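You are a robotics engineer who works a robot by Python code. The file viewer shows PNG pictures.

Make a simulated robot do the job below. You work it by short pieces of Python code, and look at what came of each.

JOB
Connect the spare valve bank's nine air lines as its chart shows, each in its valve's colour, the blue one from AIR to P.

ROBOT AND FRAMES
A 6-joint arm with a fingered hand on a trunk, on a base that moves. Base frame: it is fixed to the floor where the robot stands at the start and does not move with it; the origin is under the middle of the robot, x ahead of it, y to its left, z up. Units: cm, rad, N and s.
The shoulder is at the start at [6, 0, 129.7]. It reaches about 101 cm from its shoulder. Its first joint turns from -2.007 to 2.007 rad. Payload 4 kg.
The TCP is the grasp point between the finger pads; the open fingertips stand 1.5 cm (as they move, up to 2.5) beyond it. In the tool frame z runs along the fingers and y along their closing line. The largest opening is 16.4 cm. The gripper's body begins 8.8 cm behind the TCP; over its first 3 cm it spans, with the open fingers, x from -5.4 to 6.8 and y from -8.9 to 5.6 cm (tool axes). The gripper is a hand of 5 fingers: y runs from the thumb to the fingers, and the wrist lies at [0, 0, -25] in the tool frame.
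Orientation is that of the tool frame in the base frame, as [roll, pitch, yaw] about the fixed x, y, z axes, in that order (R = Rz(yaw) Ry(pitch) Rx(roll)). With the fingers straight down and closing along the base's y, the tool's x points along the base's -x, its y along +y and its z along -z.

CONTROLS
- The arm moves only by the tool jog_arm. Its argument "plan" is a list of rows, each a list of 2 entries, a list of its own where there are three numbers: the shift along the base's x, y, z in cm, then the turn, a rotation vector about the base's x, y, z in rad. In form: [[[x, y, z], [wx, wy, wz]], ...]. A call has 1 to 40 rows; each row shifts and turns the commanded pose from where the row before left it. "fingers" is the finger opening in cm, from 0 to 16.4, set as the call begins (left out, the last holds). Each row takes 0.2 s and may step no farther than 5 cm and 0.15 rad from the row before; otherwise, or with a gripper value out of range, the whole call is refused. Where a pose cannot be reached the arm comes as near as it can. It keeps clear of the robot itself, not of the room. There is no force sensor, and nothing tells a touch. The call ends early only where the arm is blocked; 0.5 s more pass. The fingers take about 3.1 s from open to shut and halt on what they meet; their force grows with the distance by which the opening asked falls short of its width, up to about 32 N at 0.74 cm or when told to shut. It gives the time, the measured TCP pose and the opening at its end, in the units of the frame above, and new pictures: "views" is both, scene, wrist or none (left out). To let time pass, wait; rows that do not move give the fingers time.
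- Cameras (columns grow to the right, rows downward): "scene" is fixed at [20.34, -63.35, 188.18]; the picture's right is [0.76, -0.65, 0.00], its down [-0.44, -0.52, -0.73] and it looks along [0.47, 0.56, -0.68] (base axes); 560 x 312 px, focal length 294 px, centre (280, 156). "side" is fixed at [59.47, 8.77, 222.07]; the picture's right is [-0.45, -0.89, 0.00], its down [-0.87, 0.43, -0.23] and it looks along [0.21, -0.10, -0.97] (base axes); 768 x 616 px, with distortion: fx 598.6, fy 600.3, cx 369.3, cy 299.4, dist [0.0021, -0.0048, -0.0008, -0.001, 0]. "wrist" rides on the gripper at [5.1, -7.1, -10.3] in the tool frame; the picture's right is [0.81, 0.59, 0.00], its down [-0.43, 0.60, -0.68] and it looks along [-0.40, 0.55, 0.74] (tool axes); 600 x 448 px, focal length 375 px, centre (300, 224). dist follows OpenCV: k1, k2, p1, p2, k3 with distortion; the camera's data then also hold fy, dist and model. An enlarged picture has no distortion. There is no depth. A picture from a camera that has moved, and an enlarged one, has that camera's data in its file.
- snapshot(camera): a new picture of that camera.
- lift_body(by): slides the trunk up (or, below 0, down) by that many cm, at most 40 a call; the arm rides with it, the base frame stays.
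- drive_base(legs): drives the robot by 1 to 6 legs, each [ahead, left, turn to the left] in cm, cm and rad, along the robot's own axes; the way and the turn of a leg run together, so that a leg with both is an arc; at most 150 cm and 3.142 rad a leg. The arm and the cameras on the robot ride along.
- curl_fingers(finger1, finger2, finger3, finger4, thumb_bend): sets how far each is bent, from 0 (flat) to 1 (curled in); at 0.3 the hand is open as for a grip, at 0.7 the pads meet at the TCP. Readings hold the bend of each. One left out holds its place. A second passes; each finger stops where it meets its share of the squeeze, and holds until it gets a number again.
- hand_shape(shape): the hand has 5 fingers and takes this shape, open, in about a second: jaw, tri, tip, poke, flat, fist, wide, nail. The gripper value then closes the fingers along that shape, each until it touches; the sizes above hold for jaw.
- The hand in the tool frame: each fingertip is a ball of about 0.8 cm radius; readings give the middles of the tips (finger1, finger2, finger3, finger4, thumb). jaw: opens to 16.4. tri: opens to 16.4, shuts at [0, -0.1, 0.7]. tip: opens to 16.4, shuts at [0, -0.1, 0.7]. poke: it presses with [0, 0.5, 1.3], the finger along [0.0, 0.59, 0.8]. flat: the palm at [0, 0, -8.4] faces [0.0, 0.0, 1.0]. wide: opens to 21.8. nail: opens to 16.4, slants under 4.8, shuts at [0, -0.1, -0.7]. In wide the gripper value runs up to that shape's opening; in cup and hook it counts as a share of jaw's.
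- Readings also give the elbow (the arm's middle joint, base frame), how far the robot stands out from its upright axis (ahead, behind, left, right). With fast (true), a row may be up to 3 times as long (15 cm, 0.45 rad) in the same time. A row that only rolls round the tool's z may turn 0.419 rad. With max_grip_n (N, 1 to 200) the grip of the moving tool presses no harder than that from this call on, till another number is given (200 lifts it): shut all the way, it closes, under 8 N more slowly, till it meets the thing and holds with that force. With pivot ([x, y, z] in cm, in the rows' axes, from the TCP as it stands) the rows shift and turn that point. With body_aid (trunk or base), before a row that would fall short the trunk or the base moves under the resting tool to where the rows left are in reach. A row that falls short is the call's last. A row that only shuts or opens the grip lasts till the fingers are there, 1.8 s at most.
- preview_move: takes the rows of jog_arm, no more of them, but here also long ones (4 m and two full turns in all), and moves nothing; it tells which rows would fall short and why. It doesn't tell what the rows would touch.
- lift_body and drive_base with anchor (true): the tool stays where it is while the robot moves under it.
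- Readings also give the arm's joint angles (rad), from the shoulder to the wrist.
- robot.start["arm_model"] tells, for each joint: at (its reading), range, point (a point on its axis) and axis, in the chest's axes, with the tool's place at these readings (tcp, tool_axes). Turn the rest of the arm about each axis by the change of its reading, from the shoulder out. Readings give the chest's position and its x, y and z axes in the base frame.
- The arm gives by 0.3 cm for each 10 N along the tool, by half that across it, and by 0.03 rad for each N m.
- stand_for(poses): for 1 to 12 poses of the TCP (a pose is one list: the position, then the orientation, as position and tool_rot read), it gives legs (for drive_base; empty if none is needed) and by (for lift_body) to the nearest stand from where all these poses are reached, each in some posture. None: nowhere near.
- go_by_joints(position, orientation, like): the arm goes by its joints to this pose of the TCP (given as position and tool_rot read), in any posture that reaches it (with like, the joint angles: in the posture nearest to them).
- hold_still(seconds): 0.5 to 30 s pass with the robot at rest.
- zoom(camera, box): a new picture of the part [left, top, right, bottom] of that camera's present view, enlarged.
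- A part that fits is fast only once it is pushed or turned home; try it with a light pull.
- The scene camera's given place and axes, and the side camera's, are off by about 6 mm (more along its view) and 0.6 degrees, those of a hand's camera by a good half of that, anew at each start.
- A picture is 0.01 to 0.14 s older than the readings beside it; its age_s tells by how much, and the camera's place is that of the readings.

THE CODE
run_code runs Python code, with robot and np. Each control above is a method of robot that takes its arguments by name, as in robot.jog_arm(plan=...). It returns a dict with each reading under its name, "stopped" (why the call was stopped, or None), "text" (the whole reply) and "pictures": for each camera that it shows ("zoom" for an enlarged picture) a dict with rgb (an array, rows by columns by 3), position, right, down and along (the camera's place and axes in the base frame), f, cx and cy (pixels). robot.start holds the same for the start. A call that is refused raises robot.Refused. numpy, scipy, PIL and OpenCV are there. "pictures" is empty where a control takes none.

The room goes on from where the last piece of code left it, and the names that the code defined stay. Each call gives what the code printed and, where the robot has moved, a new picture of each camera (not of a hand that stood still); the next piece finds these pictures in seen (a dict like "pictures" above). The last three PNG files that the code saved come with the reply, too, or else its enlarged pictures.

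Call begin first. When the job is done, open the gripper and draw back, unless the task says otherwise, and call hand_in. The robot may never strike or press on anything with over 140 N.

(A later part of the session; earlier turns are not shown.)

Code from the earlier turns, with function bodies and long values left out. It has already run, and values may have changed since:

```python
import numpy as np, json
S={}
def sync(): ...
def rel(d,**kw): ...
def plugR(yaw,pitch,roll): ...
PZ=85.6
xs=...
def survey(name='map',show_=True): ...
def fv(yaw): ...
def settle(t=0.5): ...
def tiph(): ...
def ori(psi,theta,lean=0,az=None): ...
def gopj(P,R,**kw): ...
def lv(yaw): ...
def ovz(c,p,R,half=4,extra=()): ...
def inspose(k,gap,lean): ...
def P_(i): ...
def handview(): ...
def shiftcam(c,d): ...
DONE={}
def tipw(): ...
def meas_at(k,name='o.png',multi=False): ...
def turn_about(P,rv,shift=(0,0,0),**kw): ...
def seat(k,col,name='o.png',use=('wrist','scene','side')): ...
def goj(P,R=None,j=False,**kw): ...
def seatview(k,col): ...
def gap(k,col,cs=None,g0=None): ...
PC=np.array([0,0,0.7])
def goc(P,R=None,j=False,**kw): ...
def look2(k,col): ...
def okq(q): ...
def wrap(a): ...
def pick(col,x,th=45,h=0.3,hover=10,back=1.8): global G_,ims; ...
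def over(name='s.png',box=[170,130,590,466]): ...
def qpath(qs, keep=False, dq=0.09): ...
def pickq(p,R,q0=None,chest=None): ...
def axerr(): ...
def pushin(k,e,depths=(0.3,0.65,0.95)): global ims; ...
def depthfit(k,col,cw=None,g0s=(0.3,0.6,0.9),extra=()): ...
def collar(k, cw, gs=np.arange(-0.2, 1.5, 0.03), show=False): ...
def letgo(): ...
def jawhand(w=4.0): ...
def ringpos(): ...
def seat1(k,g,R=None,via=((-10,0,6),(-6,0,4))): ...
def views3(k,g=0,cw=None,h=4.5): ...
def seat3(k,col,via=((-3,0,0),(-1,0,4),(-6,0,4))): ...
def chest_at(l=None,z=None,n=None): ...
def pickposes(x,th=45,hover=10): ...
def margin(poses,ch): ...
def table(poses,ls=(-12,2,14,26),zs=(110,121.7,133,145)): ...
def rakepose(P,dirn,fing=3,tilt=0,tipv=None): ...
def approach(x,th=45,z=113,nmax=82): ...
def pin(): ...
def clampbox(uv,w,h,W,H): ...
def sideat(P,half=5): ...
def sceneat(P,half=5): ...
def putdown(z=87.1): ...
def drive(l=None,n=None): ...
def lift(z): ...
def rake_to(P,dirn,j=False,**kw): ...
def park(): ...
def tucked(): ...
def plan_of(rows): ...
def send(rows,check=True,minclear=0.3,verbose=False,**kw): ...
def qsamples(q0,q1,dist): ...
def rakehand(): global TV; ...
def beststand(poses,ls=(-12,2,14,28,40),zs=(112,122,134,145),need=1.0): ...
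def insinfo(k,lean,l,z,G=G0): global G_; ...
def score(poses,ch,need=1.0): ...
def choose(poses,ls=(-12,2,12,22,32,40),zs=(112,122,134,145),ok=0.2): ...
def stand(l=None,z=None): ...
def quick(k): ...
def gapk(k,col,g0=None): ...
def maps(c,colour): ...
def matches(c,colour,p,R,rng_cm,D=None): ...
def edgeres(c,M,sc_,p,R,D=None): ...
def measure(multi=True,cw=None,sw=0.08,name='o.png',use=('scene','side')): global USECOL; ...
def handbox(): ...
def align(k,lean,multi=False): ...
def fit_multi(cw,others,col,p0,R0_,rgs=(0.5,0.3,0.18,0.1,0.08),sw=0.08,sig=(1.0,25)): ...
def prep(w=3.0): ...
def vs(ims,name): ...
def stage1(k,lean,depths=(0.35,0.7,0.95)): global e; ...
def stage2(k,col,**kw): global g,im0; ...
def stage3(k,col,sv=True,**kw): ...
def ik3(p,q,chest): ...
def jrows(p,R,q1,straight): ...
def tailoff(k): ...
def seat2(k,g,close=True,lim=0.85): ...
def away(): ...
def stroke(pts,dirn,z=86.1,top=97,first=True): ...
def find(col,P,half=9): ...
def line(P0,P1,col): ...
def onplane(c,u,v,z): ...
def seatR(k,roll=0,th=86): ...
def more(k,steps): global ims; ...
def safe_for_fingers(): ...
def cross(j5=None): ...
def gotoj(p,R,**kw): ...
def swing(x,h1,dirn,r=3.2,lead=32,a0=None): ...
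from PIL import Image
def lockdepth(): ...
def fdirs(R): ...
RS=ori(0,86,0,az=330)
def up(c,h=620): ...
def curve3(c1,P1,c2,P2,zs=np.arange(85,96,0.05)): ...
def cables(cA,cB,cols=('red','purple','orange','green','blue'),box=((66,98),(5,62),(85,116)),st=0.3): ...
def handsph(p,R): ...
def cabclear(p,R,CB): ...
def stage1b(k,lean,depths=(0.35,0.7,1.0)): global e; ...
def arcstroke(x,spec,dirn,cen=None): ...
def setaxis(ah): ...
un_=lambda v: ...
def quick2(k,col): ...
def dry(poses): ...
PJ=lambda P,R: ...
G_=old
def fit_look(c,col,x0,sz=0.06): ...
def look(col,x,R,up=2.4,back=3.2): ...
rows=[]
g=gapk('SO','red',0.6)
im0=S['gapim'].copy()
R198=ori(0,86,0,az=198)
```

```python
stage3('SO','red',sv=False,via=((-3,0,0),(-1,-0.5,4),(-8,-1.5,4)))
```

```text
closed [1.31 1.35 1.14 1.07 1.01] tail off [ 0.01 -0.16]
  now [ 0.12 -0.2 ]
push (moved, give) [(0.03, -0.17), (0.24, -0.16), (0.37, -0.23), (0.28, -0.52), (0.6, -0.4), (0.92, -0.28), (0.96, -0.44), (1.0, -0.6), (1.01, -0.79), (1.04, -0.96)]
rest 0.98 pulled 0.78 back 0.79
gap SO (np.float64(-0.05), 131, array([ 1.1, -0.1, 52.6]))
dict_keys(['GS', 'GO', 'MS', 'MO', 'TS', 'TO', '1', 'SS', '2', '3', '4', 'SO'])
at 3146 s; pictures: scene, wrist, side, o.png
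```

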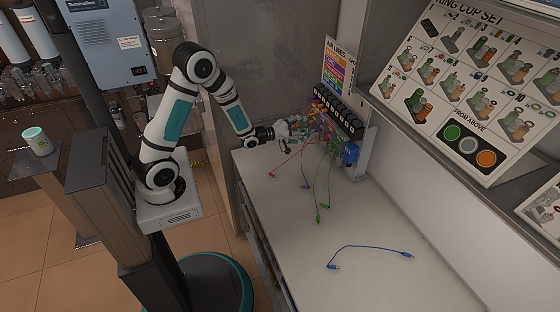

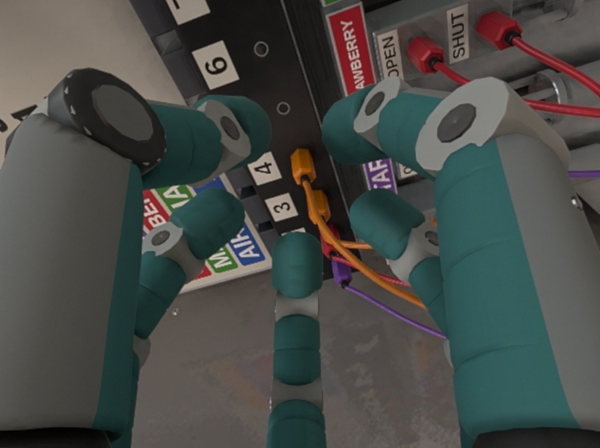

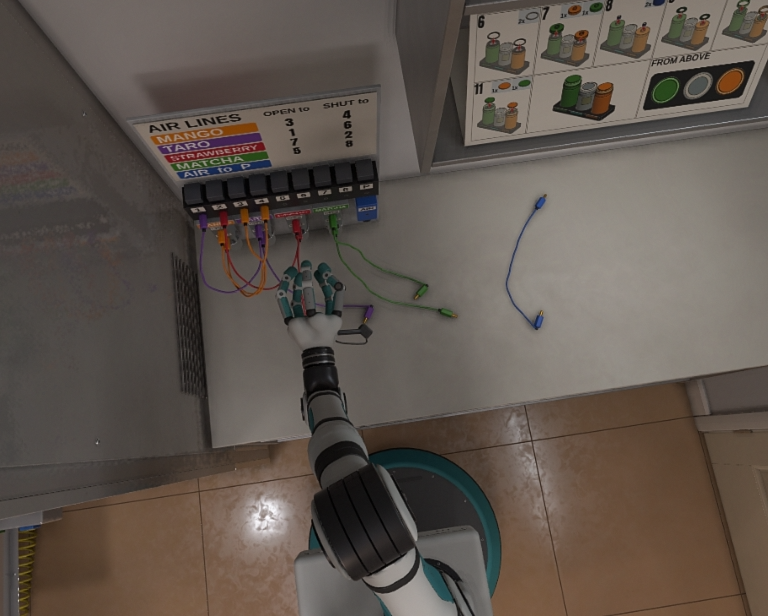

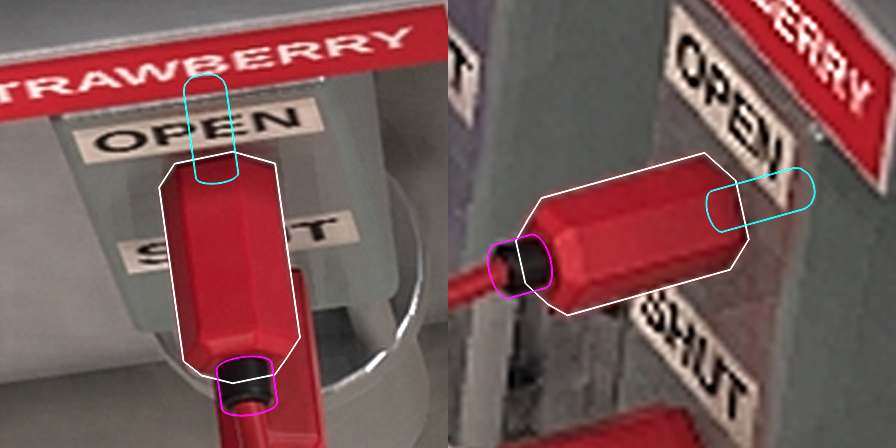

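```python
gopj([78,25,116],ori(-25,55,5),spin=True);park()
out=survey()
c1=sideat(np.array([92,22,95.]),12)
gopj([66,42,122],ori(0,30,5),spin=True);settle()
c2=sceneat(np.array([92,22,95.]),12)
vs([np.hstack([up(c1,560),up(c2,560)])],'o.png')
```

```text
0 blue [ 76.5  -15.23] -28.7 (146, 0.01)
1 blue [104.81 -21.87] -42.7 (141, 0.008)
2 green [85.59 11.87] 128.8 (148, 0.017)
3 purple [81.91 24.63] 147.9 (147, 0.014)
4 red [72.01 35.83] -62.5 (156, 0.013)
joint path, off the line by 10.1 max n 75 min z 112
at 3166 s; pictures: scene, wrist, side, map.png, o.png
```

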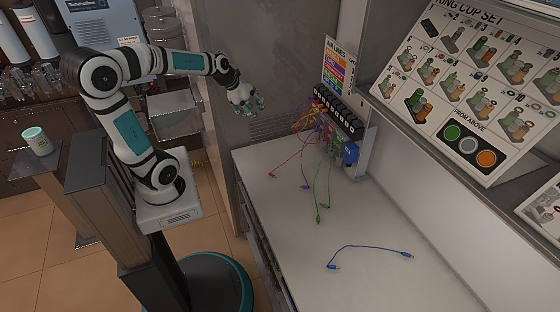

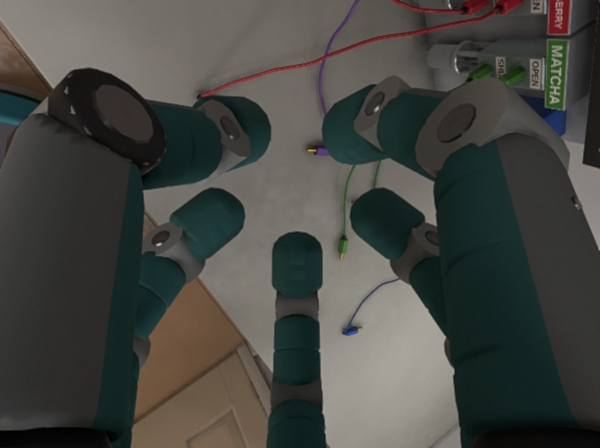

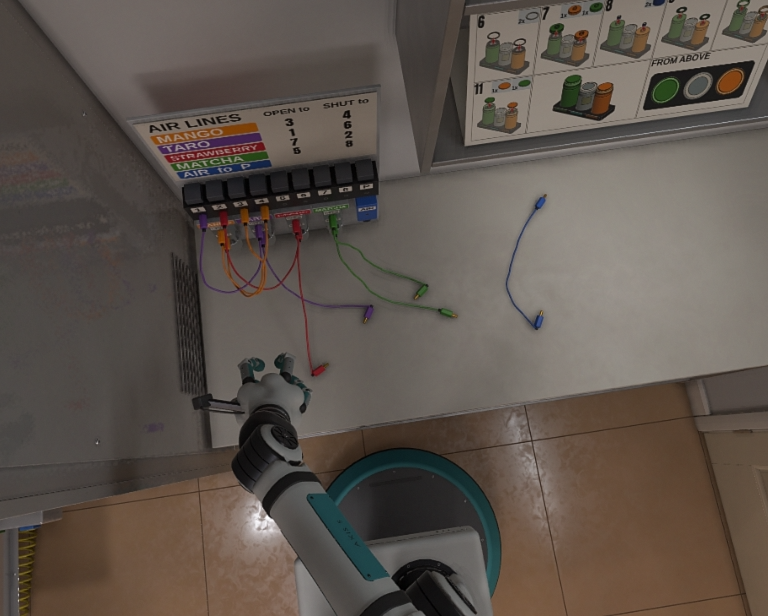

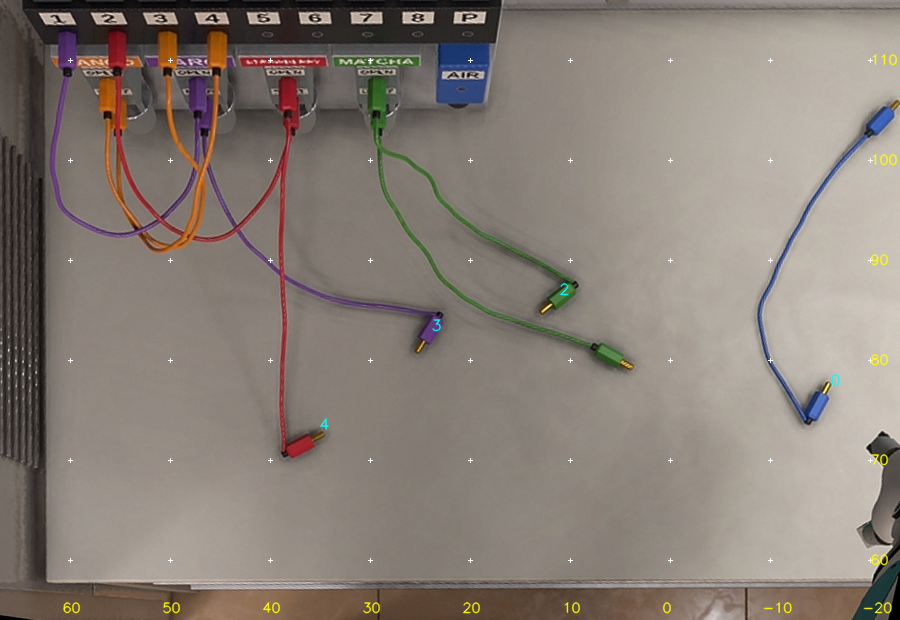

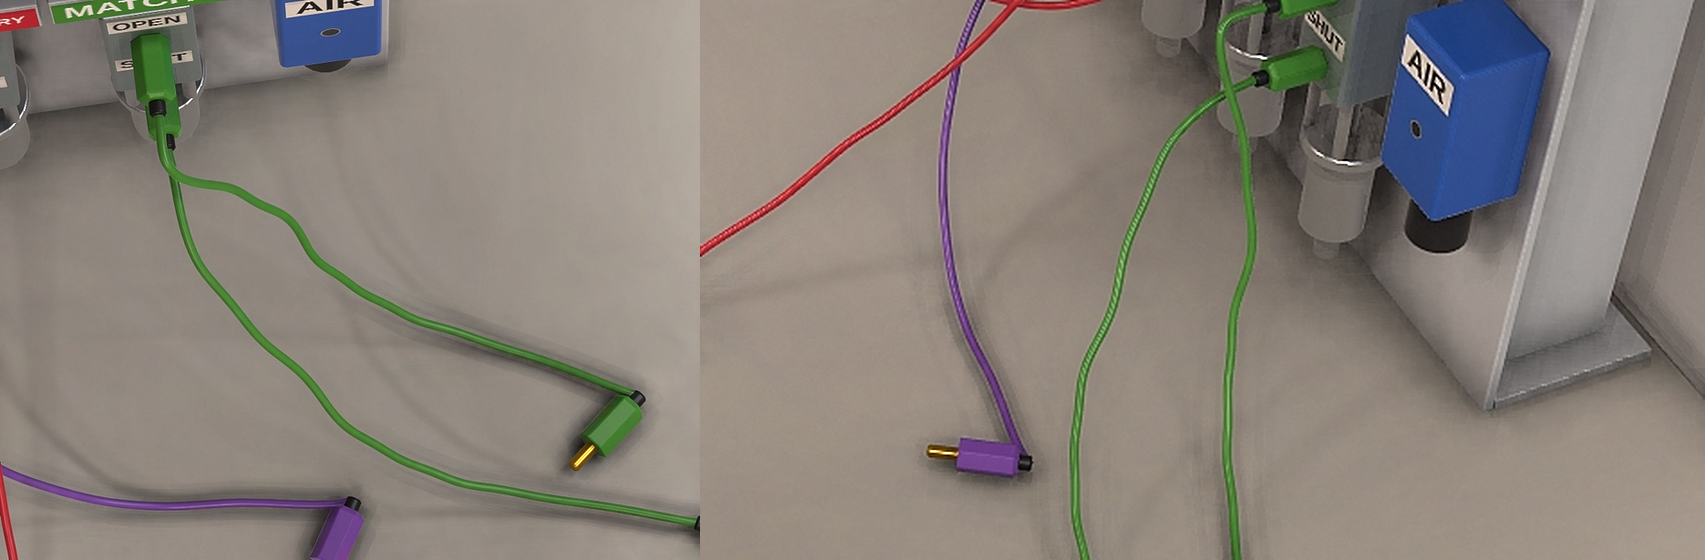

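```python
xg=P_(2)
gopj([72,20,114],ori(-25,10,5),spin=True)
xs=find('green',np.array([79.5,5.]),5)
rakehand()
def shove(x,dist,sgn=1,dirn=10,at=1.45):
    c_=x[:2]-at*fv(x[3])[:2];u=sgn*lv(x[3])[:2];p0=c_+2.0*u;p1=c_+(1.6-dist)*u;print(p0.round(1),p1.round(1))
    rake_to([min(p0[0],78),p0[1],110],dirn,j=True,spin=True);rake_to([min(p0[0],80),p0[1],97],dirn,j=True)
    stroke([p0,p1],dirn,first=False,top=90);rake_to([min(p1[0],80),p1[1],97],dirn)
shove(xs,3.3,1)
arcstroke(xg,[(98,3.8),(140,3.6),(248,3.6)],10)
rake_to([72,-20,110],10,j=True)
out=survey()
```

```text
[]
Traceback (most recent call last):
  File "code251", line 3, in <module>
    xs=find('green',np.array([79.5,5.]),5)
  File "code153", line 6, in find
    out.sort(key=lambda o:o[0]);print([(o[1][[0,1,3]].round(1),o[2]) for o in out]);return out[0][1]
                                                                                           ~~~^^^
IndexError: list index out of range
at 3168 s; pictures: scene, wrist, side, 3699_zoom.png
```

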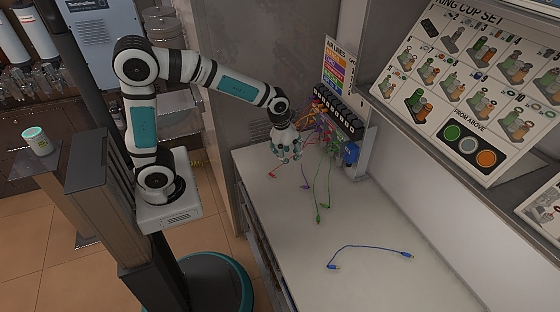

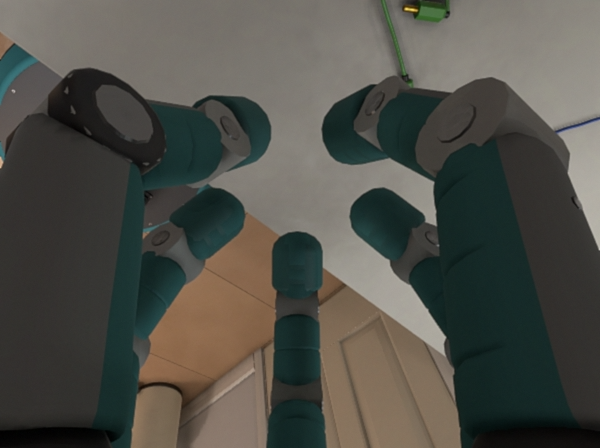

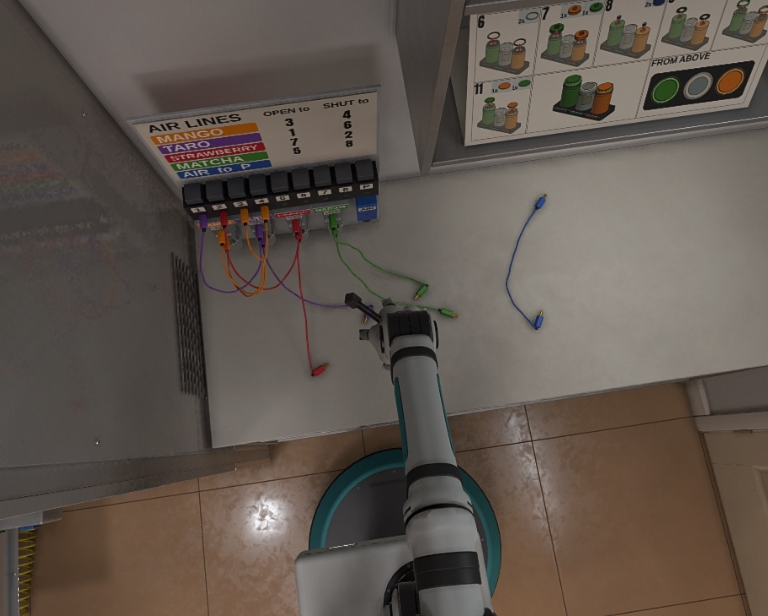

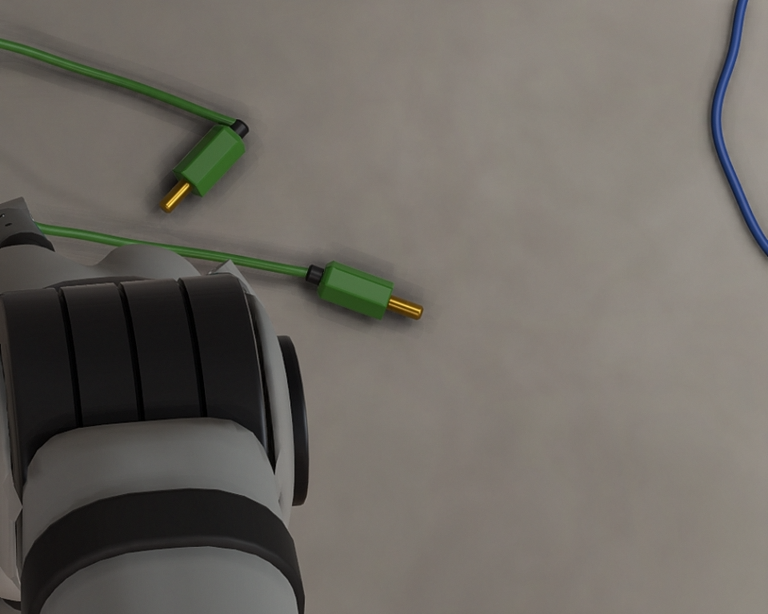

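```python
def fitat(col,n,l,hd):
    c=sideat(np.array([n,l,PZ]),4);v,qq=fit_look(c,col,np.array([n,l,PZ,hd,0,0.]),0.02);v[2]=PZ;print(v.round(2),qq);S['fitim']=ovz(c,v[:3],plugR(*v[3:]));return v
xs=fitat('green',79.8,4.9,-117)
rakehand()
def shove(x,dist,sgn=1,dirn=10,at=1.45):
    c_=x[:2]-at*fv(x[3])[:2];u=sgn*lv(x[3])[:2];p0=c_+2.0*u;p1=c_+(1.6-dist)*u;print(p0.round(1),p1.round(1))
    rake_to([min(p0[0],78),p0[1],110],dirn,j=True,spin=True);rake_to([min(p0[0],80),p0[1],97],dirn,j=True)
    stroke([p0,p1],dirn,first=False,top=90);rake_to([min(p1[0],80),p1[1],97],dirn)
shove(xs,3.3,1)
arcstroke(xg,[(98,3.8),(140,3.6),(248,3.6)],10)
rake_to([72,-20,110],10,j=True)
out=survey()
```

```text
[  79.82    4.98   85.6  -118.95    1.91   -9.66] (161, 0.01)
f1[-1.22, 0.92, -2.6] f2[1.79, 1.29, -0.81] f3[-0.82, 2.13, -0.8] f4[2.16, 0.16, -5.03] th[-0.77, -2.16, -0.75] [0.89, 0.69, 0.69, 1.0, 0.58]
[82.3  5.3] [79.   7.1]
[87.1 13.1] [86.3  6. ]
0 blue [ 76.5  -15.23] -28.7 (145, 0.009)
1 blue [104.81 -21.87] -42.7 (141, 0.008)
2 green [77.05  6.69] -110.9 (159, 0.015)
3 green [87.53  4.36] -104.1 (159, 0.017)
4 purple [81.92 24.62] 147.9 (147, 0.014)
5 red [72.01 35.83] -62.5 (156, 0.013)
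at 3218 s; pictures: scene, wrist, side, map.png
```

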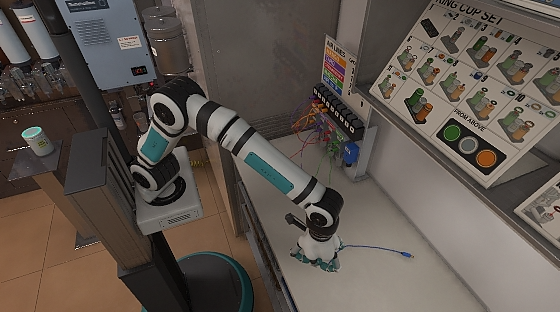

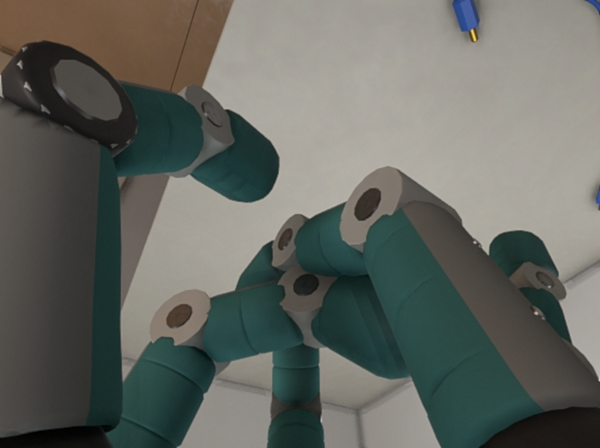

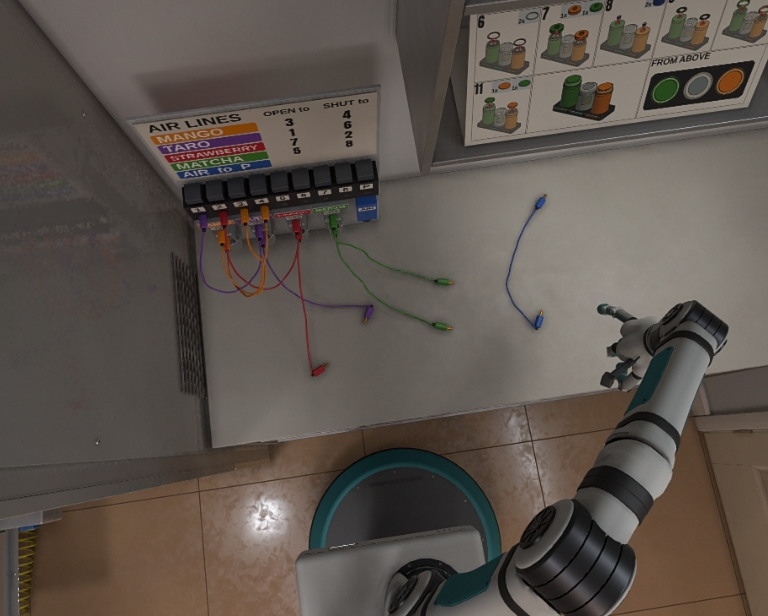

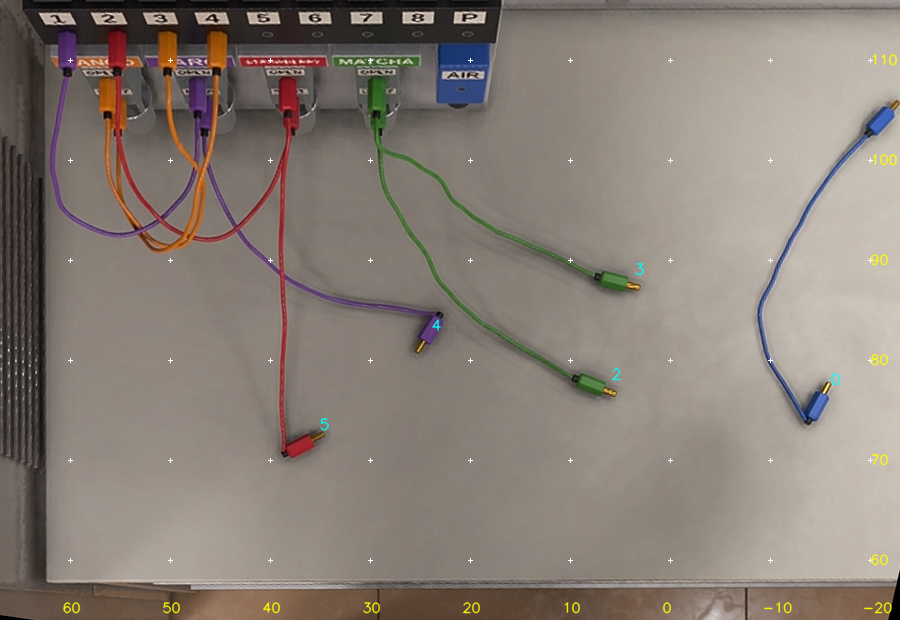

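```python
x=P_(3)
for l,z in ((22,122),(22,134),(32,122),(32,134),(40,122),(40,134),(32,128),(12,122)):
    m=margin(pickposes(x),chest_at(l,z));print(l,z,round(m[0],2),None if m[1] is None else m[1].round(2),m[2], [np.array(insinfo('5',ln,l,z)).tolist() for ln in (30,)])
over()
```

```text
22 122 0.27 [-0.04  0.98  0.    1.35  2.26 -1.14  0.47] (np.float64(3.058526543706006), 'palm', 'table') [[0.26, 0.52, 4.1, 0.37, 7.4]]
22 134 0.34 [-0.04  1.24  0.    1.21  2.21 -1.07  0.57] (np.float64(3.059163065351581), 'palm', 'table') [[0.34, 0.32, 4.1, 0.19, 7.4]]
32 122 0.36 [ 0.11  0.99  0.    1.33  2.19 -1.06  0.39] (np.float64(3.058011203198501), 'palm', 'table') [[0.4, 0.51, 4.1, 0.29, 7.4]]
32 134 0.42 [ 0.11  1.25  0.    1.19  2.13 -0.99  0.5 ] (np.float64(3.058204235055766), 'palm', 'table') [[0.44, 0.5, 4.1, 0.16, 7.4]]
40 122 0.41 [ 0.24  1.02  0.    1.26  2.15 -1.    0.29] (np.float64(3.057526374257134), 'palm', 'table') [[0.52, 0.55, 4.1, 0.28, 7.4]]
40 134 0.42 [ 0.27  1.54  0.    0.87  2.07 -0.92  0.41] (np.float64(3.0576085135568265), 'palm', 'table') [[0.52, 0.54, 4.1, 0.15, 7.4]]
32 128 0.39 [ 0.11  1.11  0.    1.28  2.16 -1.02  0.45] (np.float64(3.0581607108299638), 'palm', 'table') [[0.41, 0.49, 4.1, 0.28, 7.4]]
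12 122 0.16 [-0.2   1.01  0.    1.28  2.34 -1.25  0.53] (np.float64(3.0588980665050487), 'palm', 'table') [[0.12, 0.38, 4.1, 0.41, 7.4]]
at 3218 s; pictures: s.png
```

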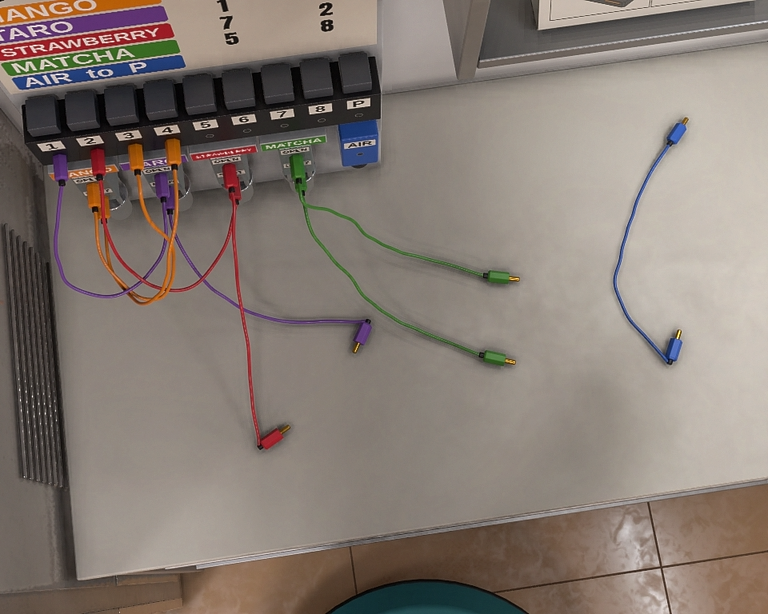

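```python
stand(32,122)
prep(3.0)
R=ori(x[3]+4,45,5);dry([PJ([78,6,106],R)]+pickposes(x)[::-1])
approach(x,z=106,nmax=78);print(S['q'])
pick('green',x,h=0.52,side=0)
```

```text
chest [ 20.48  31.88 122.04] 0.3 None
f1[-1.34, 0.9, -2.52] f2[1.8, 1.36, -0.68] f3[-0.72, 2.18, -0.69] f4[2.12, 0.04, -5.0] th[-0.61, -2.15, -0.83] [0.89, 0.69, 0.69, 1.0, 0.58]
[ 78.   5. 106.] [ 0.17  0.57  0.    1.78  2.15 -1.    0.39]
[88.  7. 96.] [ 0.11  0.99  0.    1.33  2.19 -1.06  0.39]
[88.  6. 86.] [ 0.14  1.19  0.    1.24  2.12 -0.98  0.47]
[ 0.138  0.565  0.     1.796  2.157 -1.023  0.414]
look [  87.42    4.43   85.55 -104.12    1.29    0.96] (115, 0.005)
down [-0.06 -0.23 -0.13] f1[-1.24, 0.91, -2.72] f2[1.8, 1.36, -0.68] f3[-0.61, 2.21, -0.74] f4[2.2, 0.02, -5.16] th[-0.61, -2.15, -0.83]
closed f1[-1.24, 0.91, -2.72] f2[1.16, 0.93, -0.22] f3[-0.38, 1.69, -0.14] f4[2.2, 0.02, -5.16] th[-0.29, -0.6, 0.11]
lifted f1[-1.24, 0.91, -2.72] f2[0.96, 0.55, -0.13] f3[-0.43, 1.84, 0.01] f4[2.2, 0.02, -5.16] th[-0.13, -0.36, 0.24]
measure: face [86.73  4.03 89.87] axis [-0.243 -0.97  -0.03 ] | hand [0.53 0.92 2.02] [0.69 0.07 0.72] alpha 44 [92, 80, 46] [ 0.02 -0.06 -0.03]
at 3258 s; pictures: scene, wrist, side, look.png, o.png
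```

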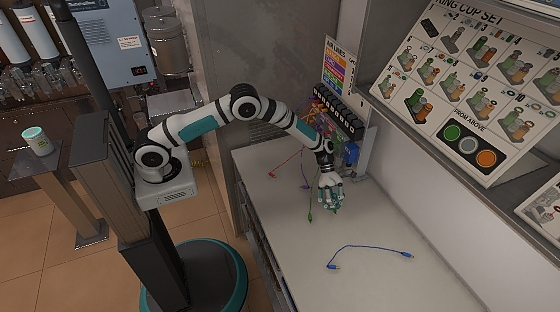

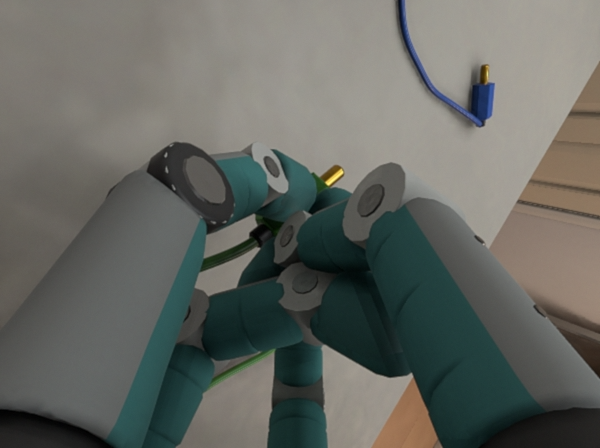

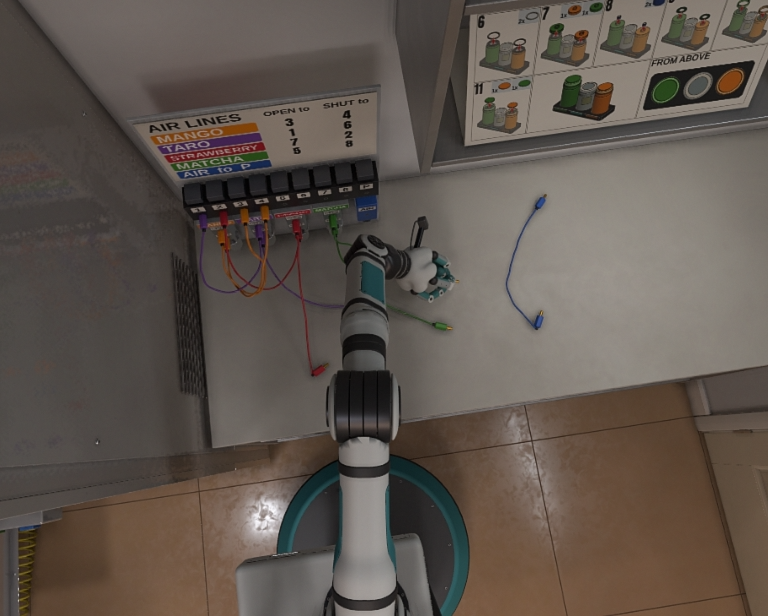

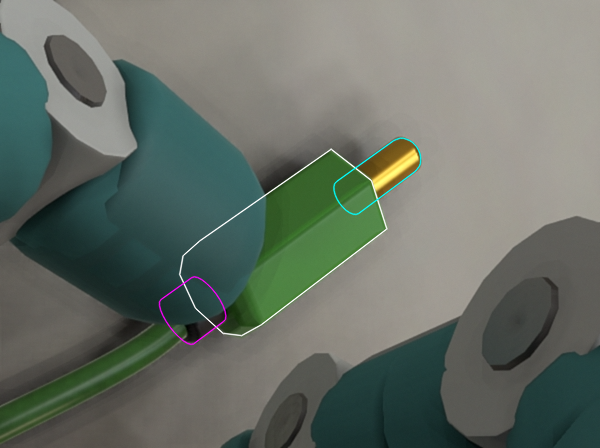

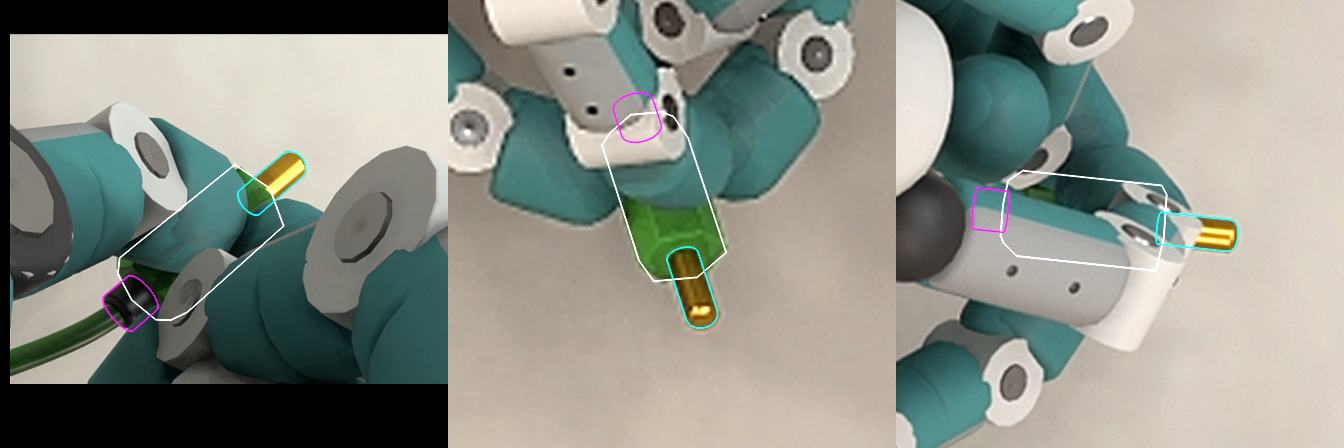

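```python
def carry(col,k,way,lean=30):
    for P,o in way: gopj(P,ori(*o));print(S['q'])
    settle();G_['dep']=None;measure();lockdepth();im1=np.hstack(G_['ims']);print(tiph())
    assert G_['score'][1]>40
    p_,R_=inspose(k,7,lean);gotoj(p_+[0,-1,1],R_);settle();measure(name=None);print(S['q'],tiph())
    vs([im1[50:400],np.hstack(G_['ims'])[50:400]],'o.png')
carry('green','5',[([84,9,99],(-85,45,5)),([83,18,108],(-52,45,5)),([86,31,115],(-24,45,8))]);over()
```

```text
[ 0.119  0.73   0.     1.735  1.967 -0.831  0.429]
[ 0.045  0.349  0.     2.086  1.728 -0.529  0.236]
[-0.073  0.173  0.     2.115  1.915 -0.267 -0.215]
measure: face [ 87.64  29.27 113.92] axis [ 0.879 -0.476 -0.006] | hand [0.59 0.86 1.92] [0.71 0.08 0.7 ] alpha 46 [84, 75, 34] [-0.2   0.04 -0.  ]
dep 13.850954412296629
f1[-1.24, 0.91, -2.72] f2[0.96, 0.55, -0.13] f3[-0.43, 1.84, 0.01] f4[2.2, 0.02, -5.16] th[-0.09, -0.38, 0.16]
measure: face [ 92.19  36.38 113.81] axis [1.    0.008 0.019] | hand [0.63 0.86 1.9 ] [0.72 0.07 0.69] alpha 46 [87, 6, 43] [-0.12  0.01  0.03]
[ 0.099  0.298  0.     2.009  1.548  0.436 -0.086] f1[-1.24, 0.91, -2.72] f2[0.96, 0.55, -0.13] f3[-0.43, 1.84, 0.01] f4[2.2, 0.02, -5.16] th[-0.13, -0.34, 0.06]
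at 3267 s; pictures: scene, wrist, side, o.png, s.png
```

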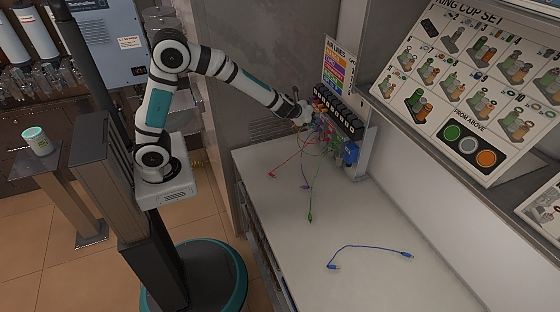

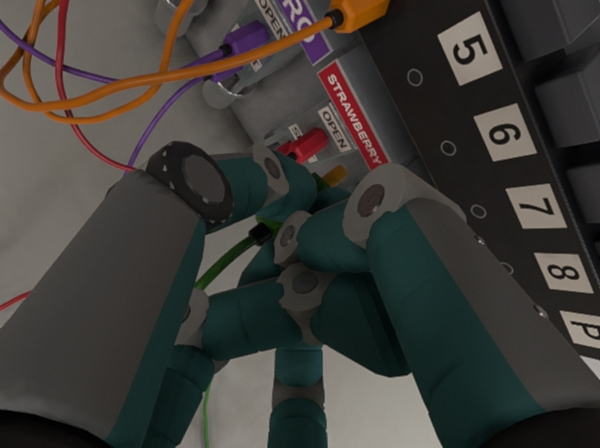

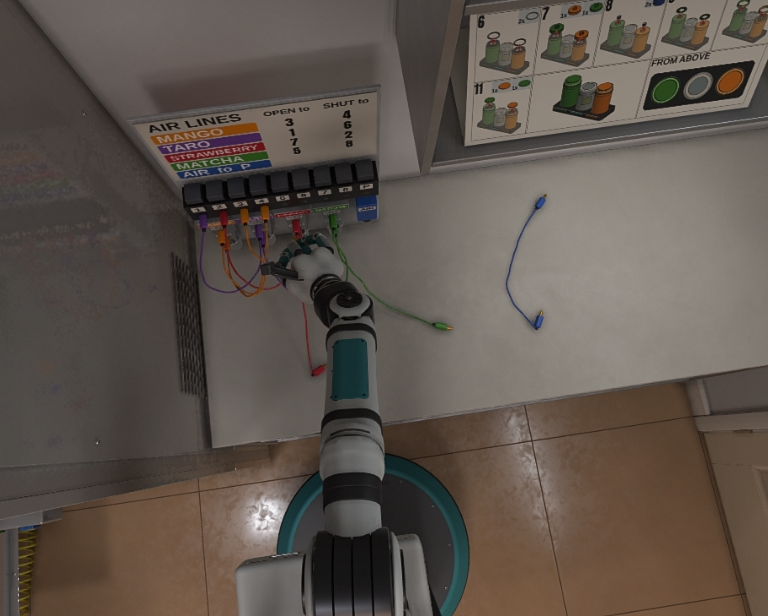

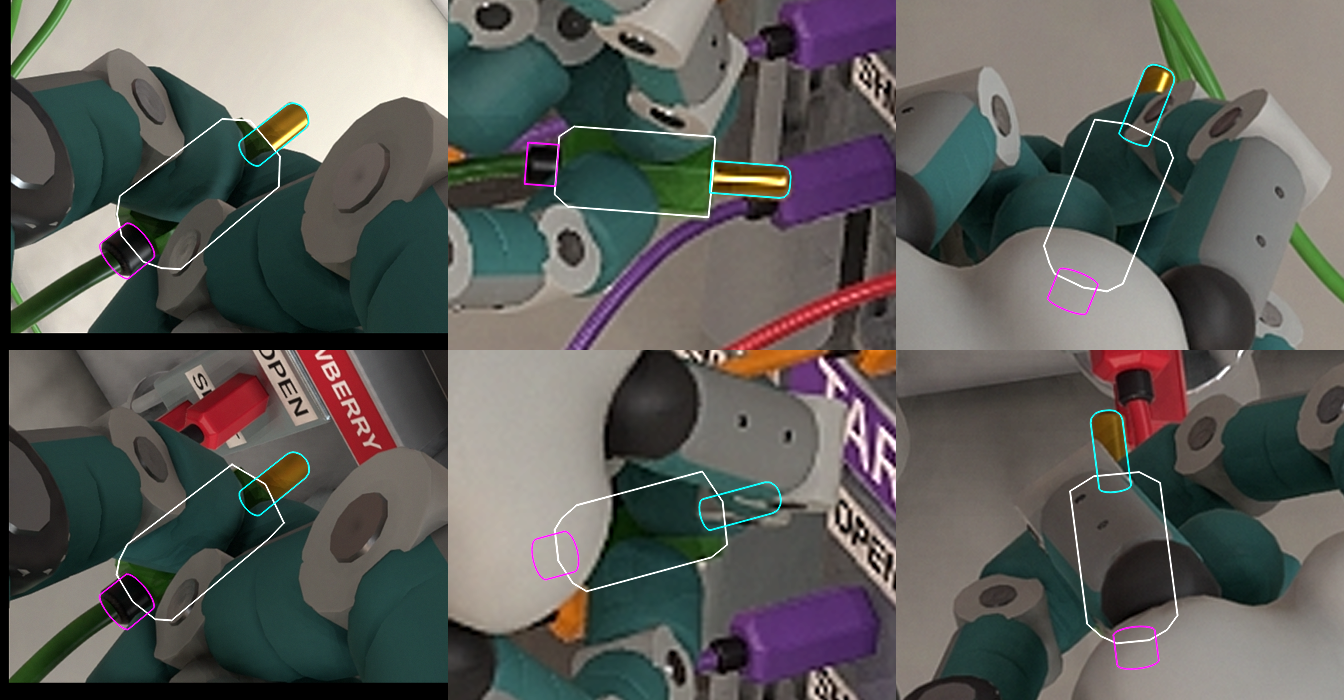

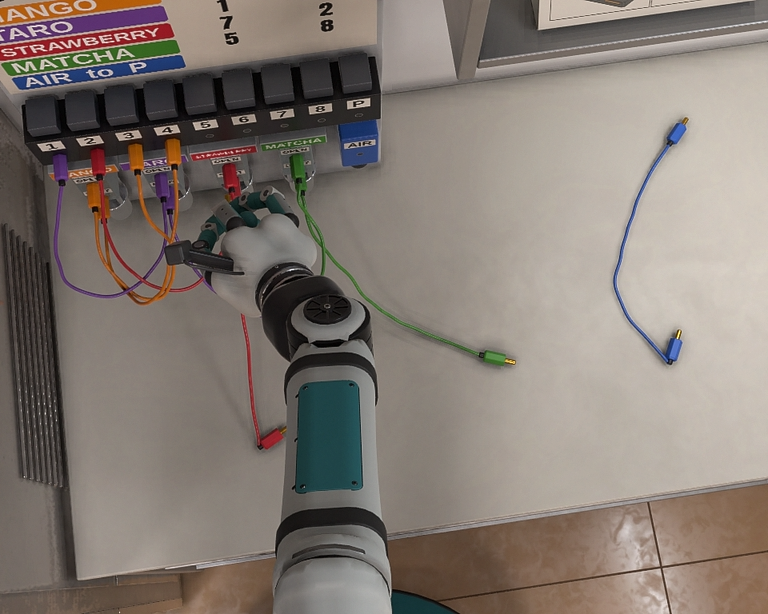

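```python
stage1b('5',30)
```

```text
holes ['5'] [-0.07 -0.02 -0.06] 0.1
measure: face [ 95.07  37.37 112.66] axis [ 1.    -0.005 -0.002] | hand [0.62 0.87 1.9 ] [0.72 0.07 0.69] alpha 46 [86, 0, 33] [-0.06  0.03  0.03]
  tip-hole [-4.29 -0.17 -0.2 ]
holes ['5'] [-0.12 -0.03 -0.06] 0.2
measure: face [ 97.88  37.58 112.95] axis [1.    0.006 0.006] | hand [0.63 0.86 1.89] [0.72 0.07 0.69] alpha 47 [85, 1, 24] [-0.05  0.03  0.02]
  tip-hole [-1.49  0.06  0.1 ]
no holes
measure: face [ 98.8   37.51 112.92] axis [1.    0.007 0.008] | hand [0.63 0.86 1.89] [0.73 0.07 0.69] alpha 47 [74, 3, 21] [-0.16 -0.04  0.01]
  tip-hole [-0.56 -0.01  0.08]
axis err [-0.   0.4 -0.2] [0.07  0.466 0.    1.773 1.375 0.433 0.131]
  hand depth [ 0.49 -0.04 -0.07] dev [-0.1  -0.15 -0.11]  f2[0.96, 0.55, -0.13] f3[-0.43, 1.84, 0.01] f4[ ] th[-0.19, -0.37, 0.08]
  hand depth [ 0.79  0.09 -0.08] dev [-0.15 -0.02 -0.11]  f2[0.8, 0.55, -0.29] f3[-0.43, 1.84, 0.01] f4[2 ] th[-0.23, -0.34, 0.19]
  hand depth [ 1.04  0.02 -0.05] dev [-0.19 -0.09 -0.08]  f2[0.8, 0.55, -0.29] f3[-0.56, 1.82, -0.01] f4[ ] th[-0.14, -0.36, 0.07]
at 3276 s; pictures: scene, wrist, side, o.png
```

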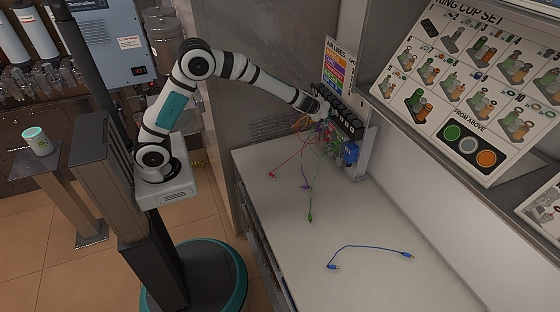

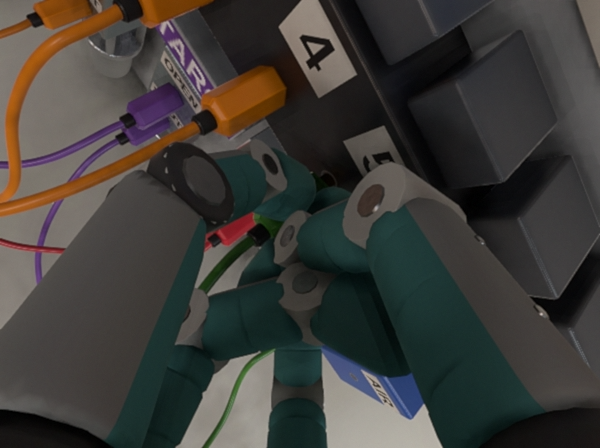

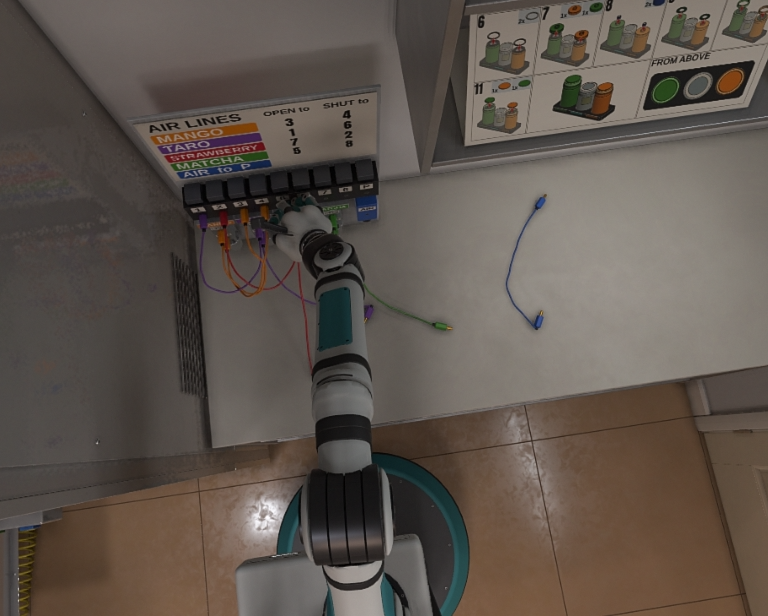

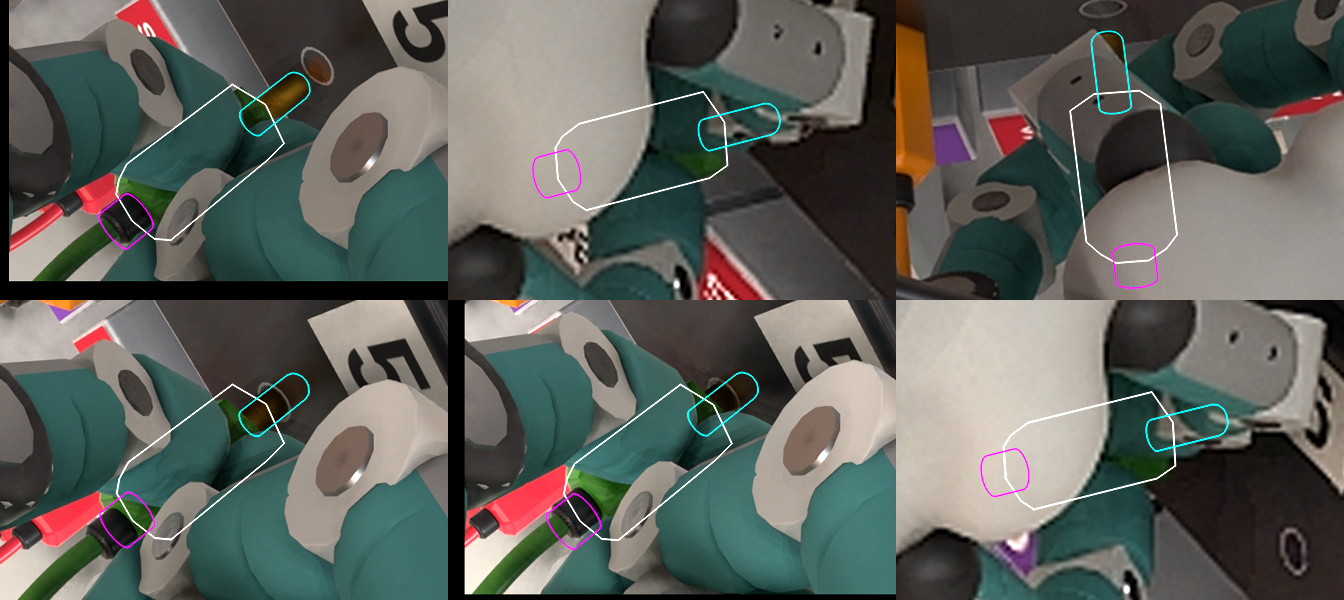

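```python
def stage2(k,col,**kw):
    global g,im0
    letgo();safe_for_fingers();settle();sync();g=gapk(k,col,0.55);im0=S['gapim'].copy();Image.fromarray(im0).save('o.png')
    assert 0.2<g[0]<0.9 and g[1]>60
    jawhand();e,cw=seat1(k,g[0],**kw);vs([np.hstack(views3(k,g[0]))[50:400],im0[50:400]],'o.png')
stage2('5','green',R=RS)
```

```text
f1[-1.16, 0.83, -2.71] f2[1.4, 0.91, -0.02] f3[-0.95, 2.7, 0.44] f4[2.2, 0.02, -5.16] th[-0.71, -2.28, 0.42] [-0.35 -0.11 -0.3 ]
gap 5 (np.float64(0.56), 114, array([-0. ,  3.7, 35.4]))
no holes
ring [-5.3  -0.01 -0.15] [-0.12   0.586  0.     2.11   0.141 -1.065  2.039]
no holes
ring [-2.62 -0.    0.03] [-0.14  0.1  -0.22] f1[2.62, -0.82, 0.57] f2[1.53, 2.33, 0.63] f3[-1.67, 2.31, 0.61] f4[-2.65, -0.8, 0.66] th[0.04, -2.79, 0.7]
at 3305 s; pictures: scene, wrist, side, o.png
```

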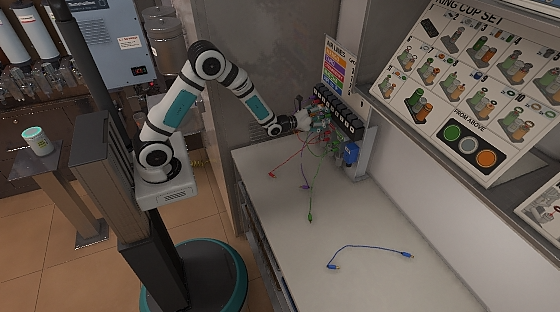

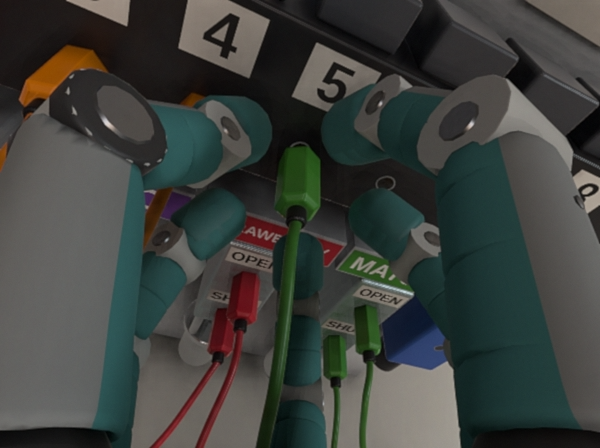

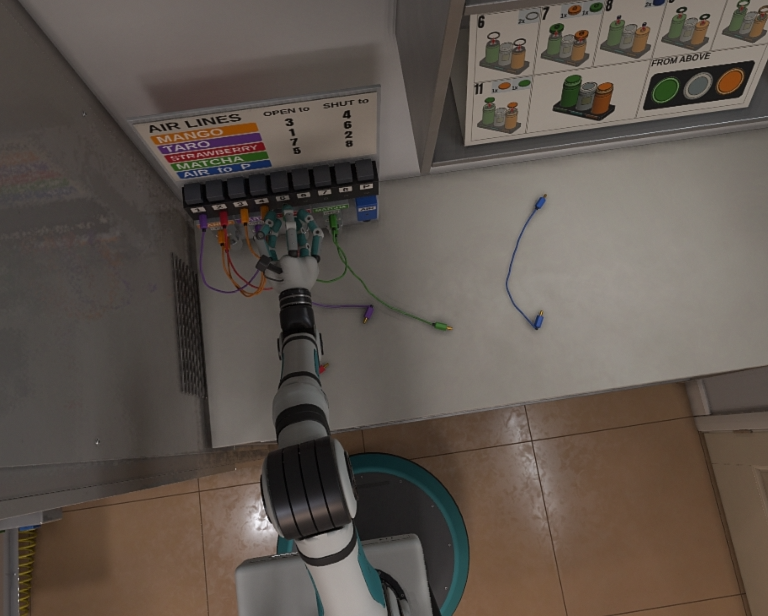

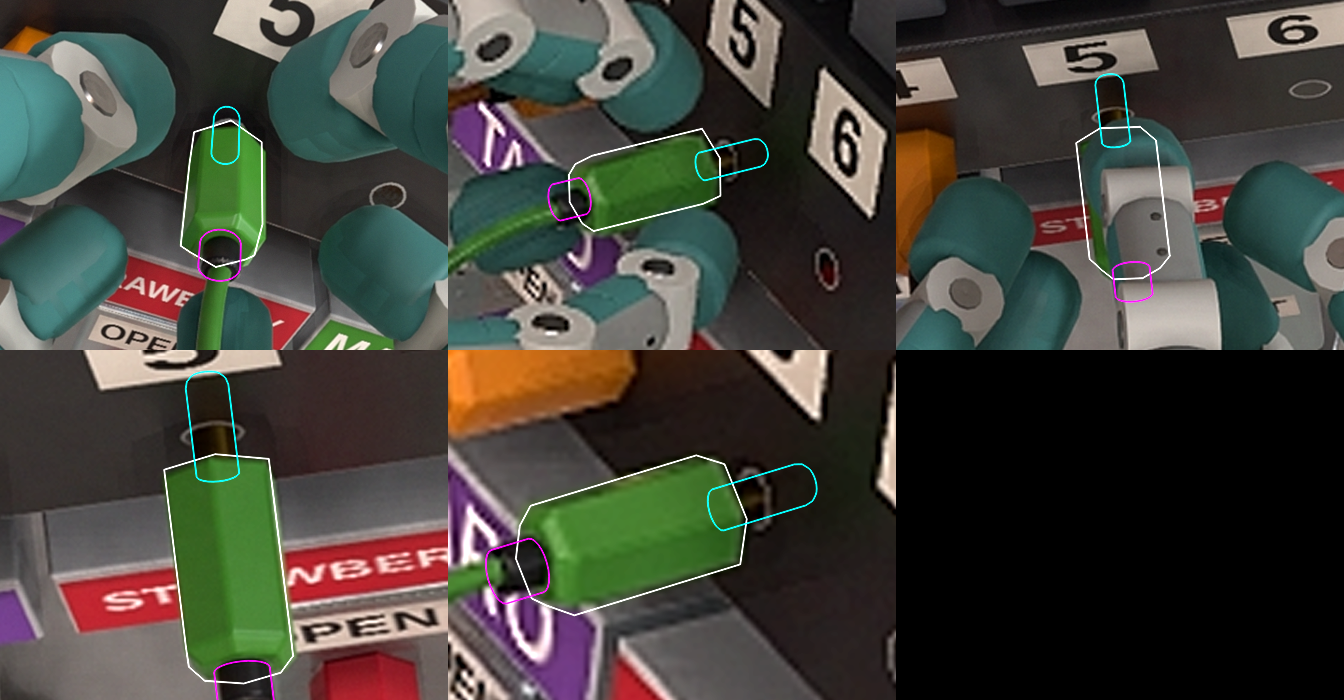

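```python
stage3('5','green',sv=False)
if '5' in DONE:
    away();park();out=survey()
```

```text
closed [1.   1.26 1.33 1.32 1.03] tail off [ 0.07 -0.25]
  now [-0.21  0.21]
push (moved, give) [(0.09, -0.11), (0.13, -0.27), (0.1, -0.5), (0.13, -0.67), ('w90', 0.13, -0.67), ('w180', 0.13, -0.67), ('w270', 0.26, -0.54), (0.26, -0.54), (0.3, -0.7), ('w90', 0.31, -0.69), ('w180', 0.32, -0.68), ('w270', 0.31, -0.69), ('w0', 0.47, -0.53), (0.47, -0.53), (0.51, -0.69), (0.38, -1.02), ('w90', 0.39, -1.01), ('w180', 0.39, -1.01), ('w270', 0.42, -0.98), ('w0', 0.57, -0.83), (0.57, -0.83), (0.58, -1.02)]
rest 0.53 pulled 0.50 back 0.50
gap 5 (np.float64(0.52), 115, array([ -1. ,   0.6, -24.4]))
dict_keys(['GS', 'GO', 'MS', 'MO', 'TS', 'TO', '1', 'SS', '2', '3', '4', 'SO'])
at 3336 s; pictures: scene, wrist, side, o.png
```

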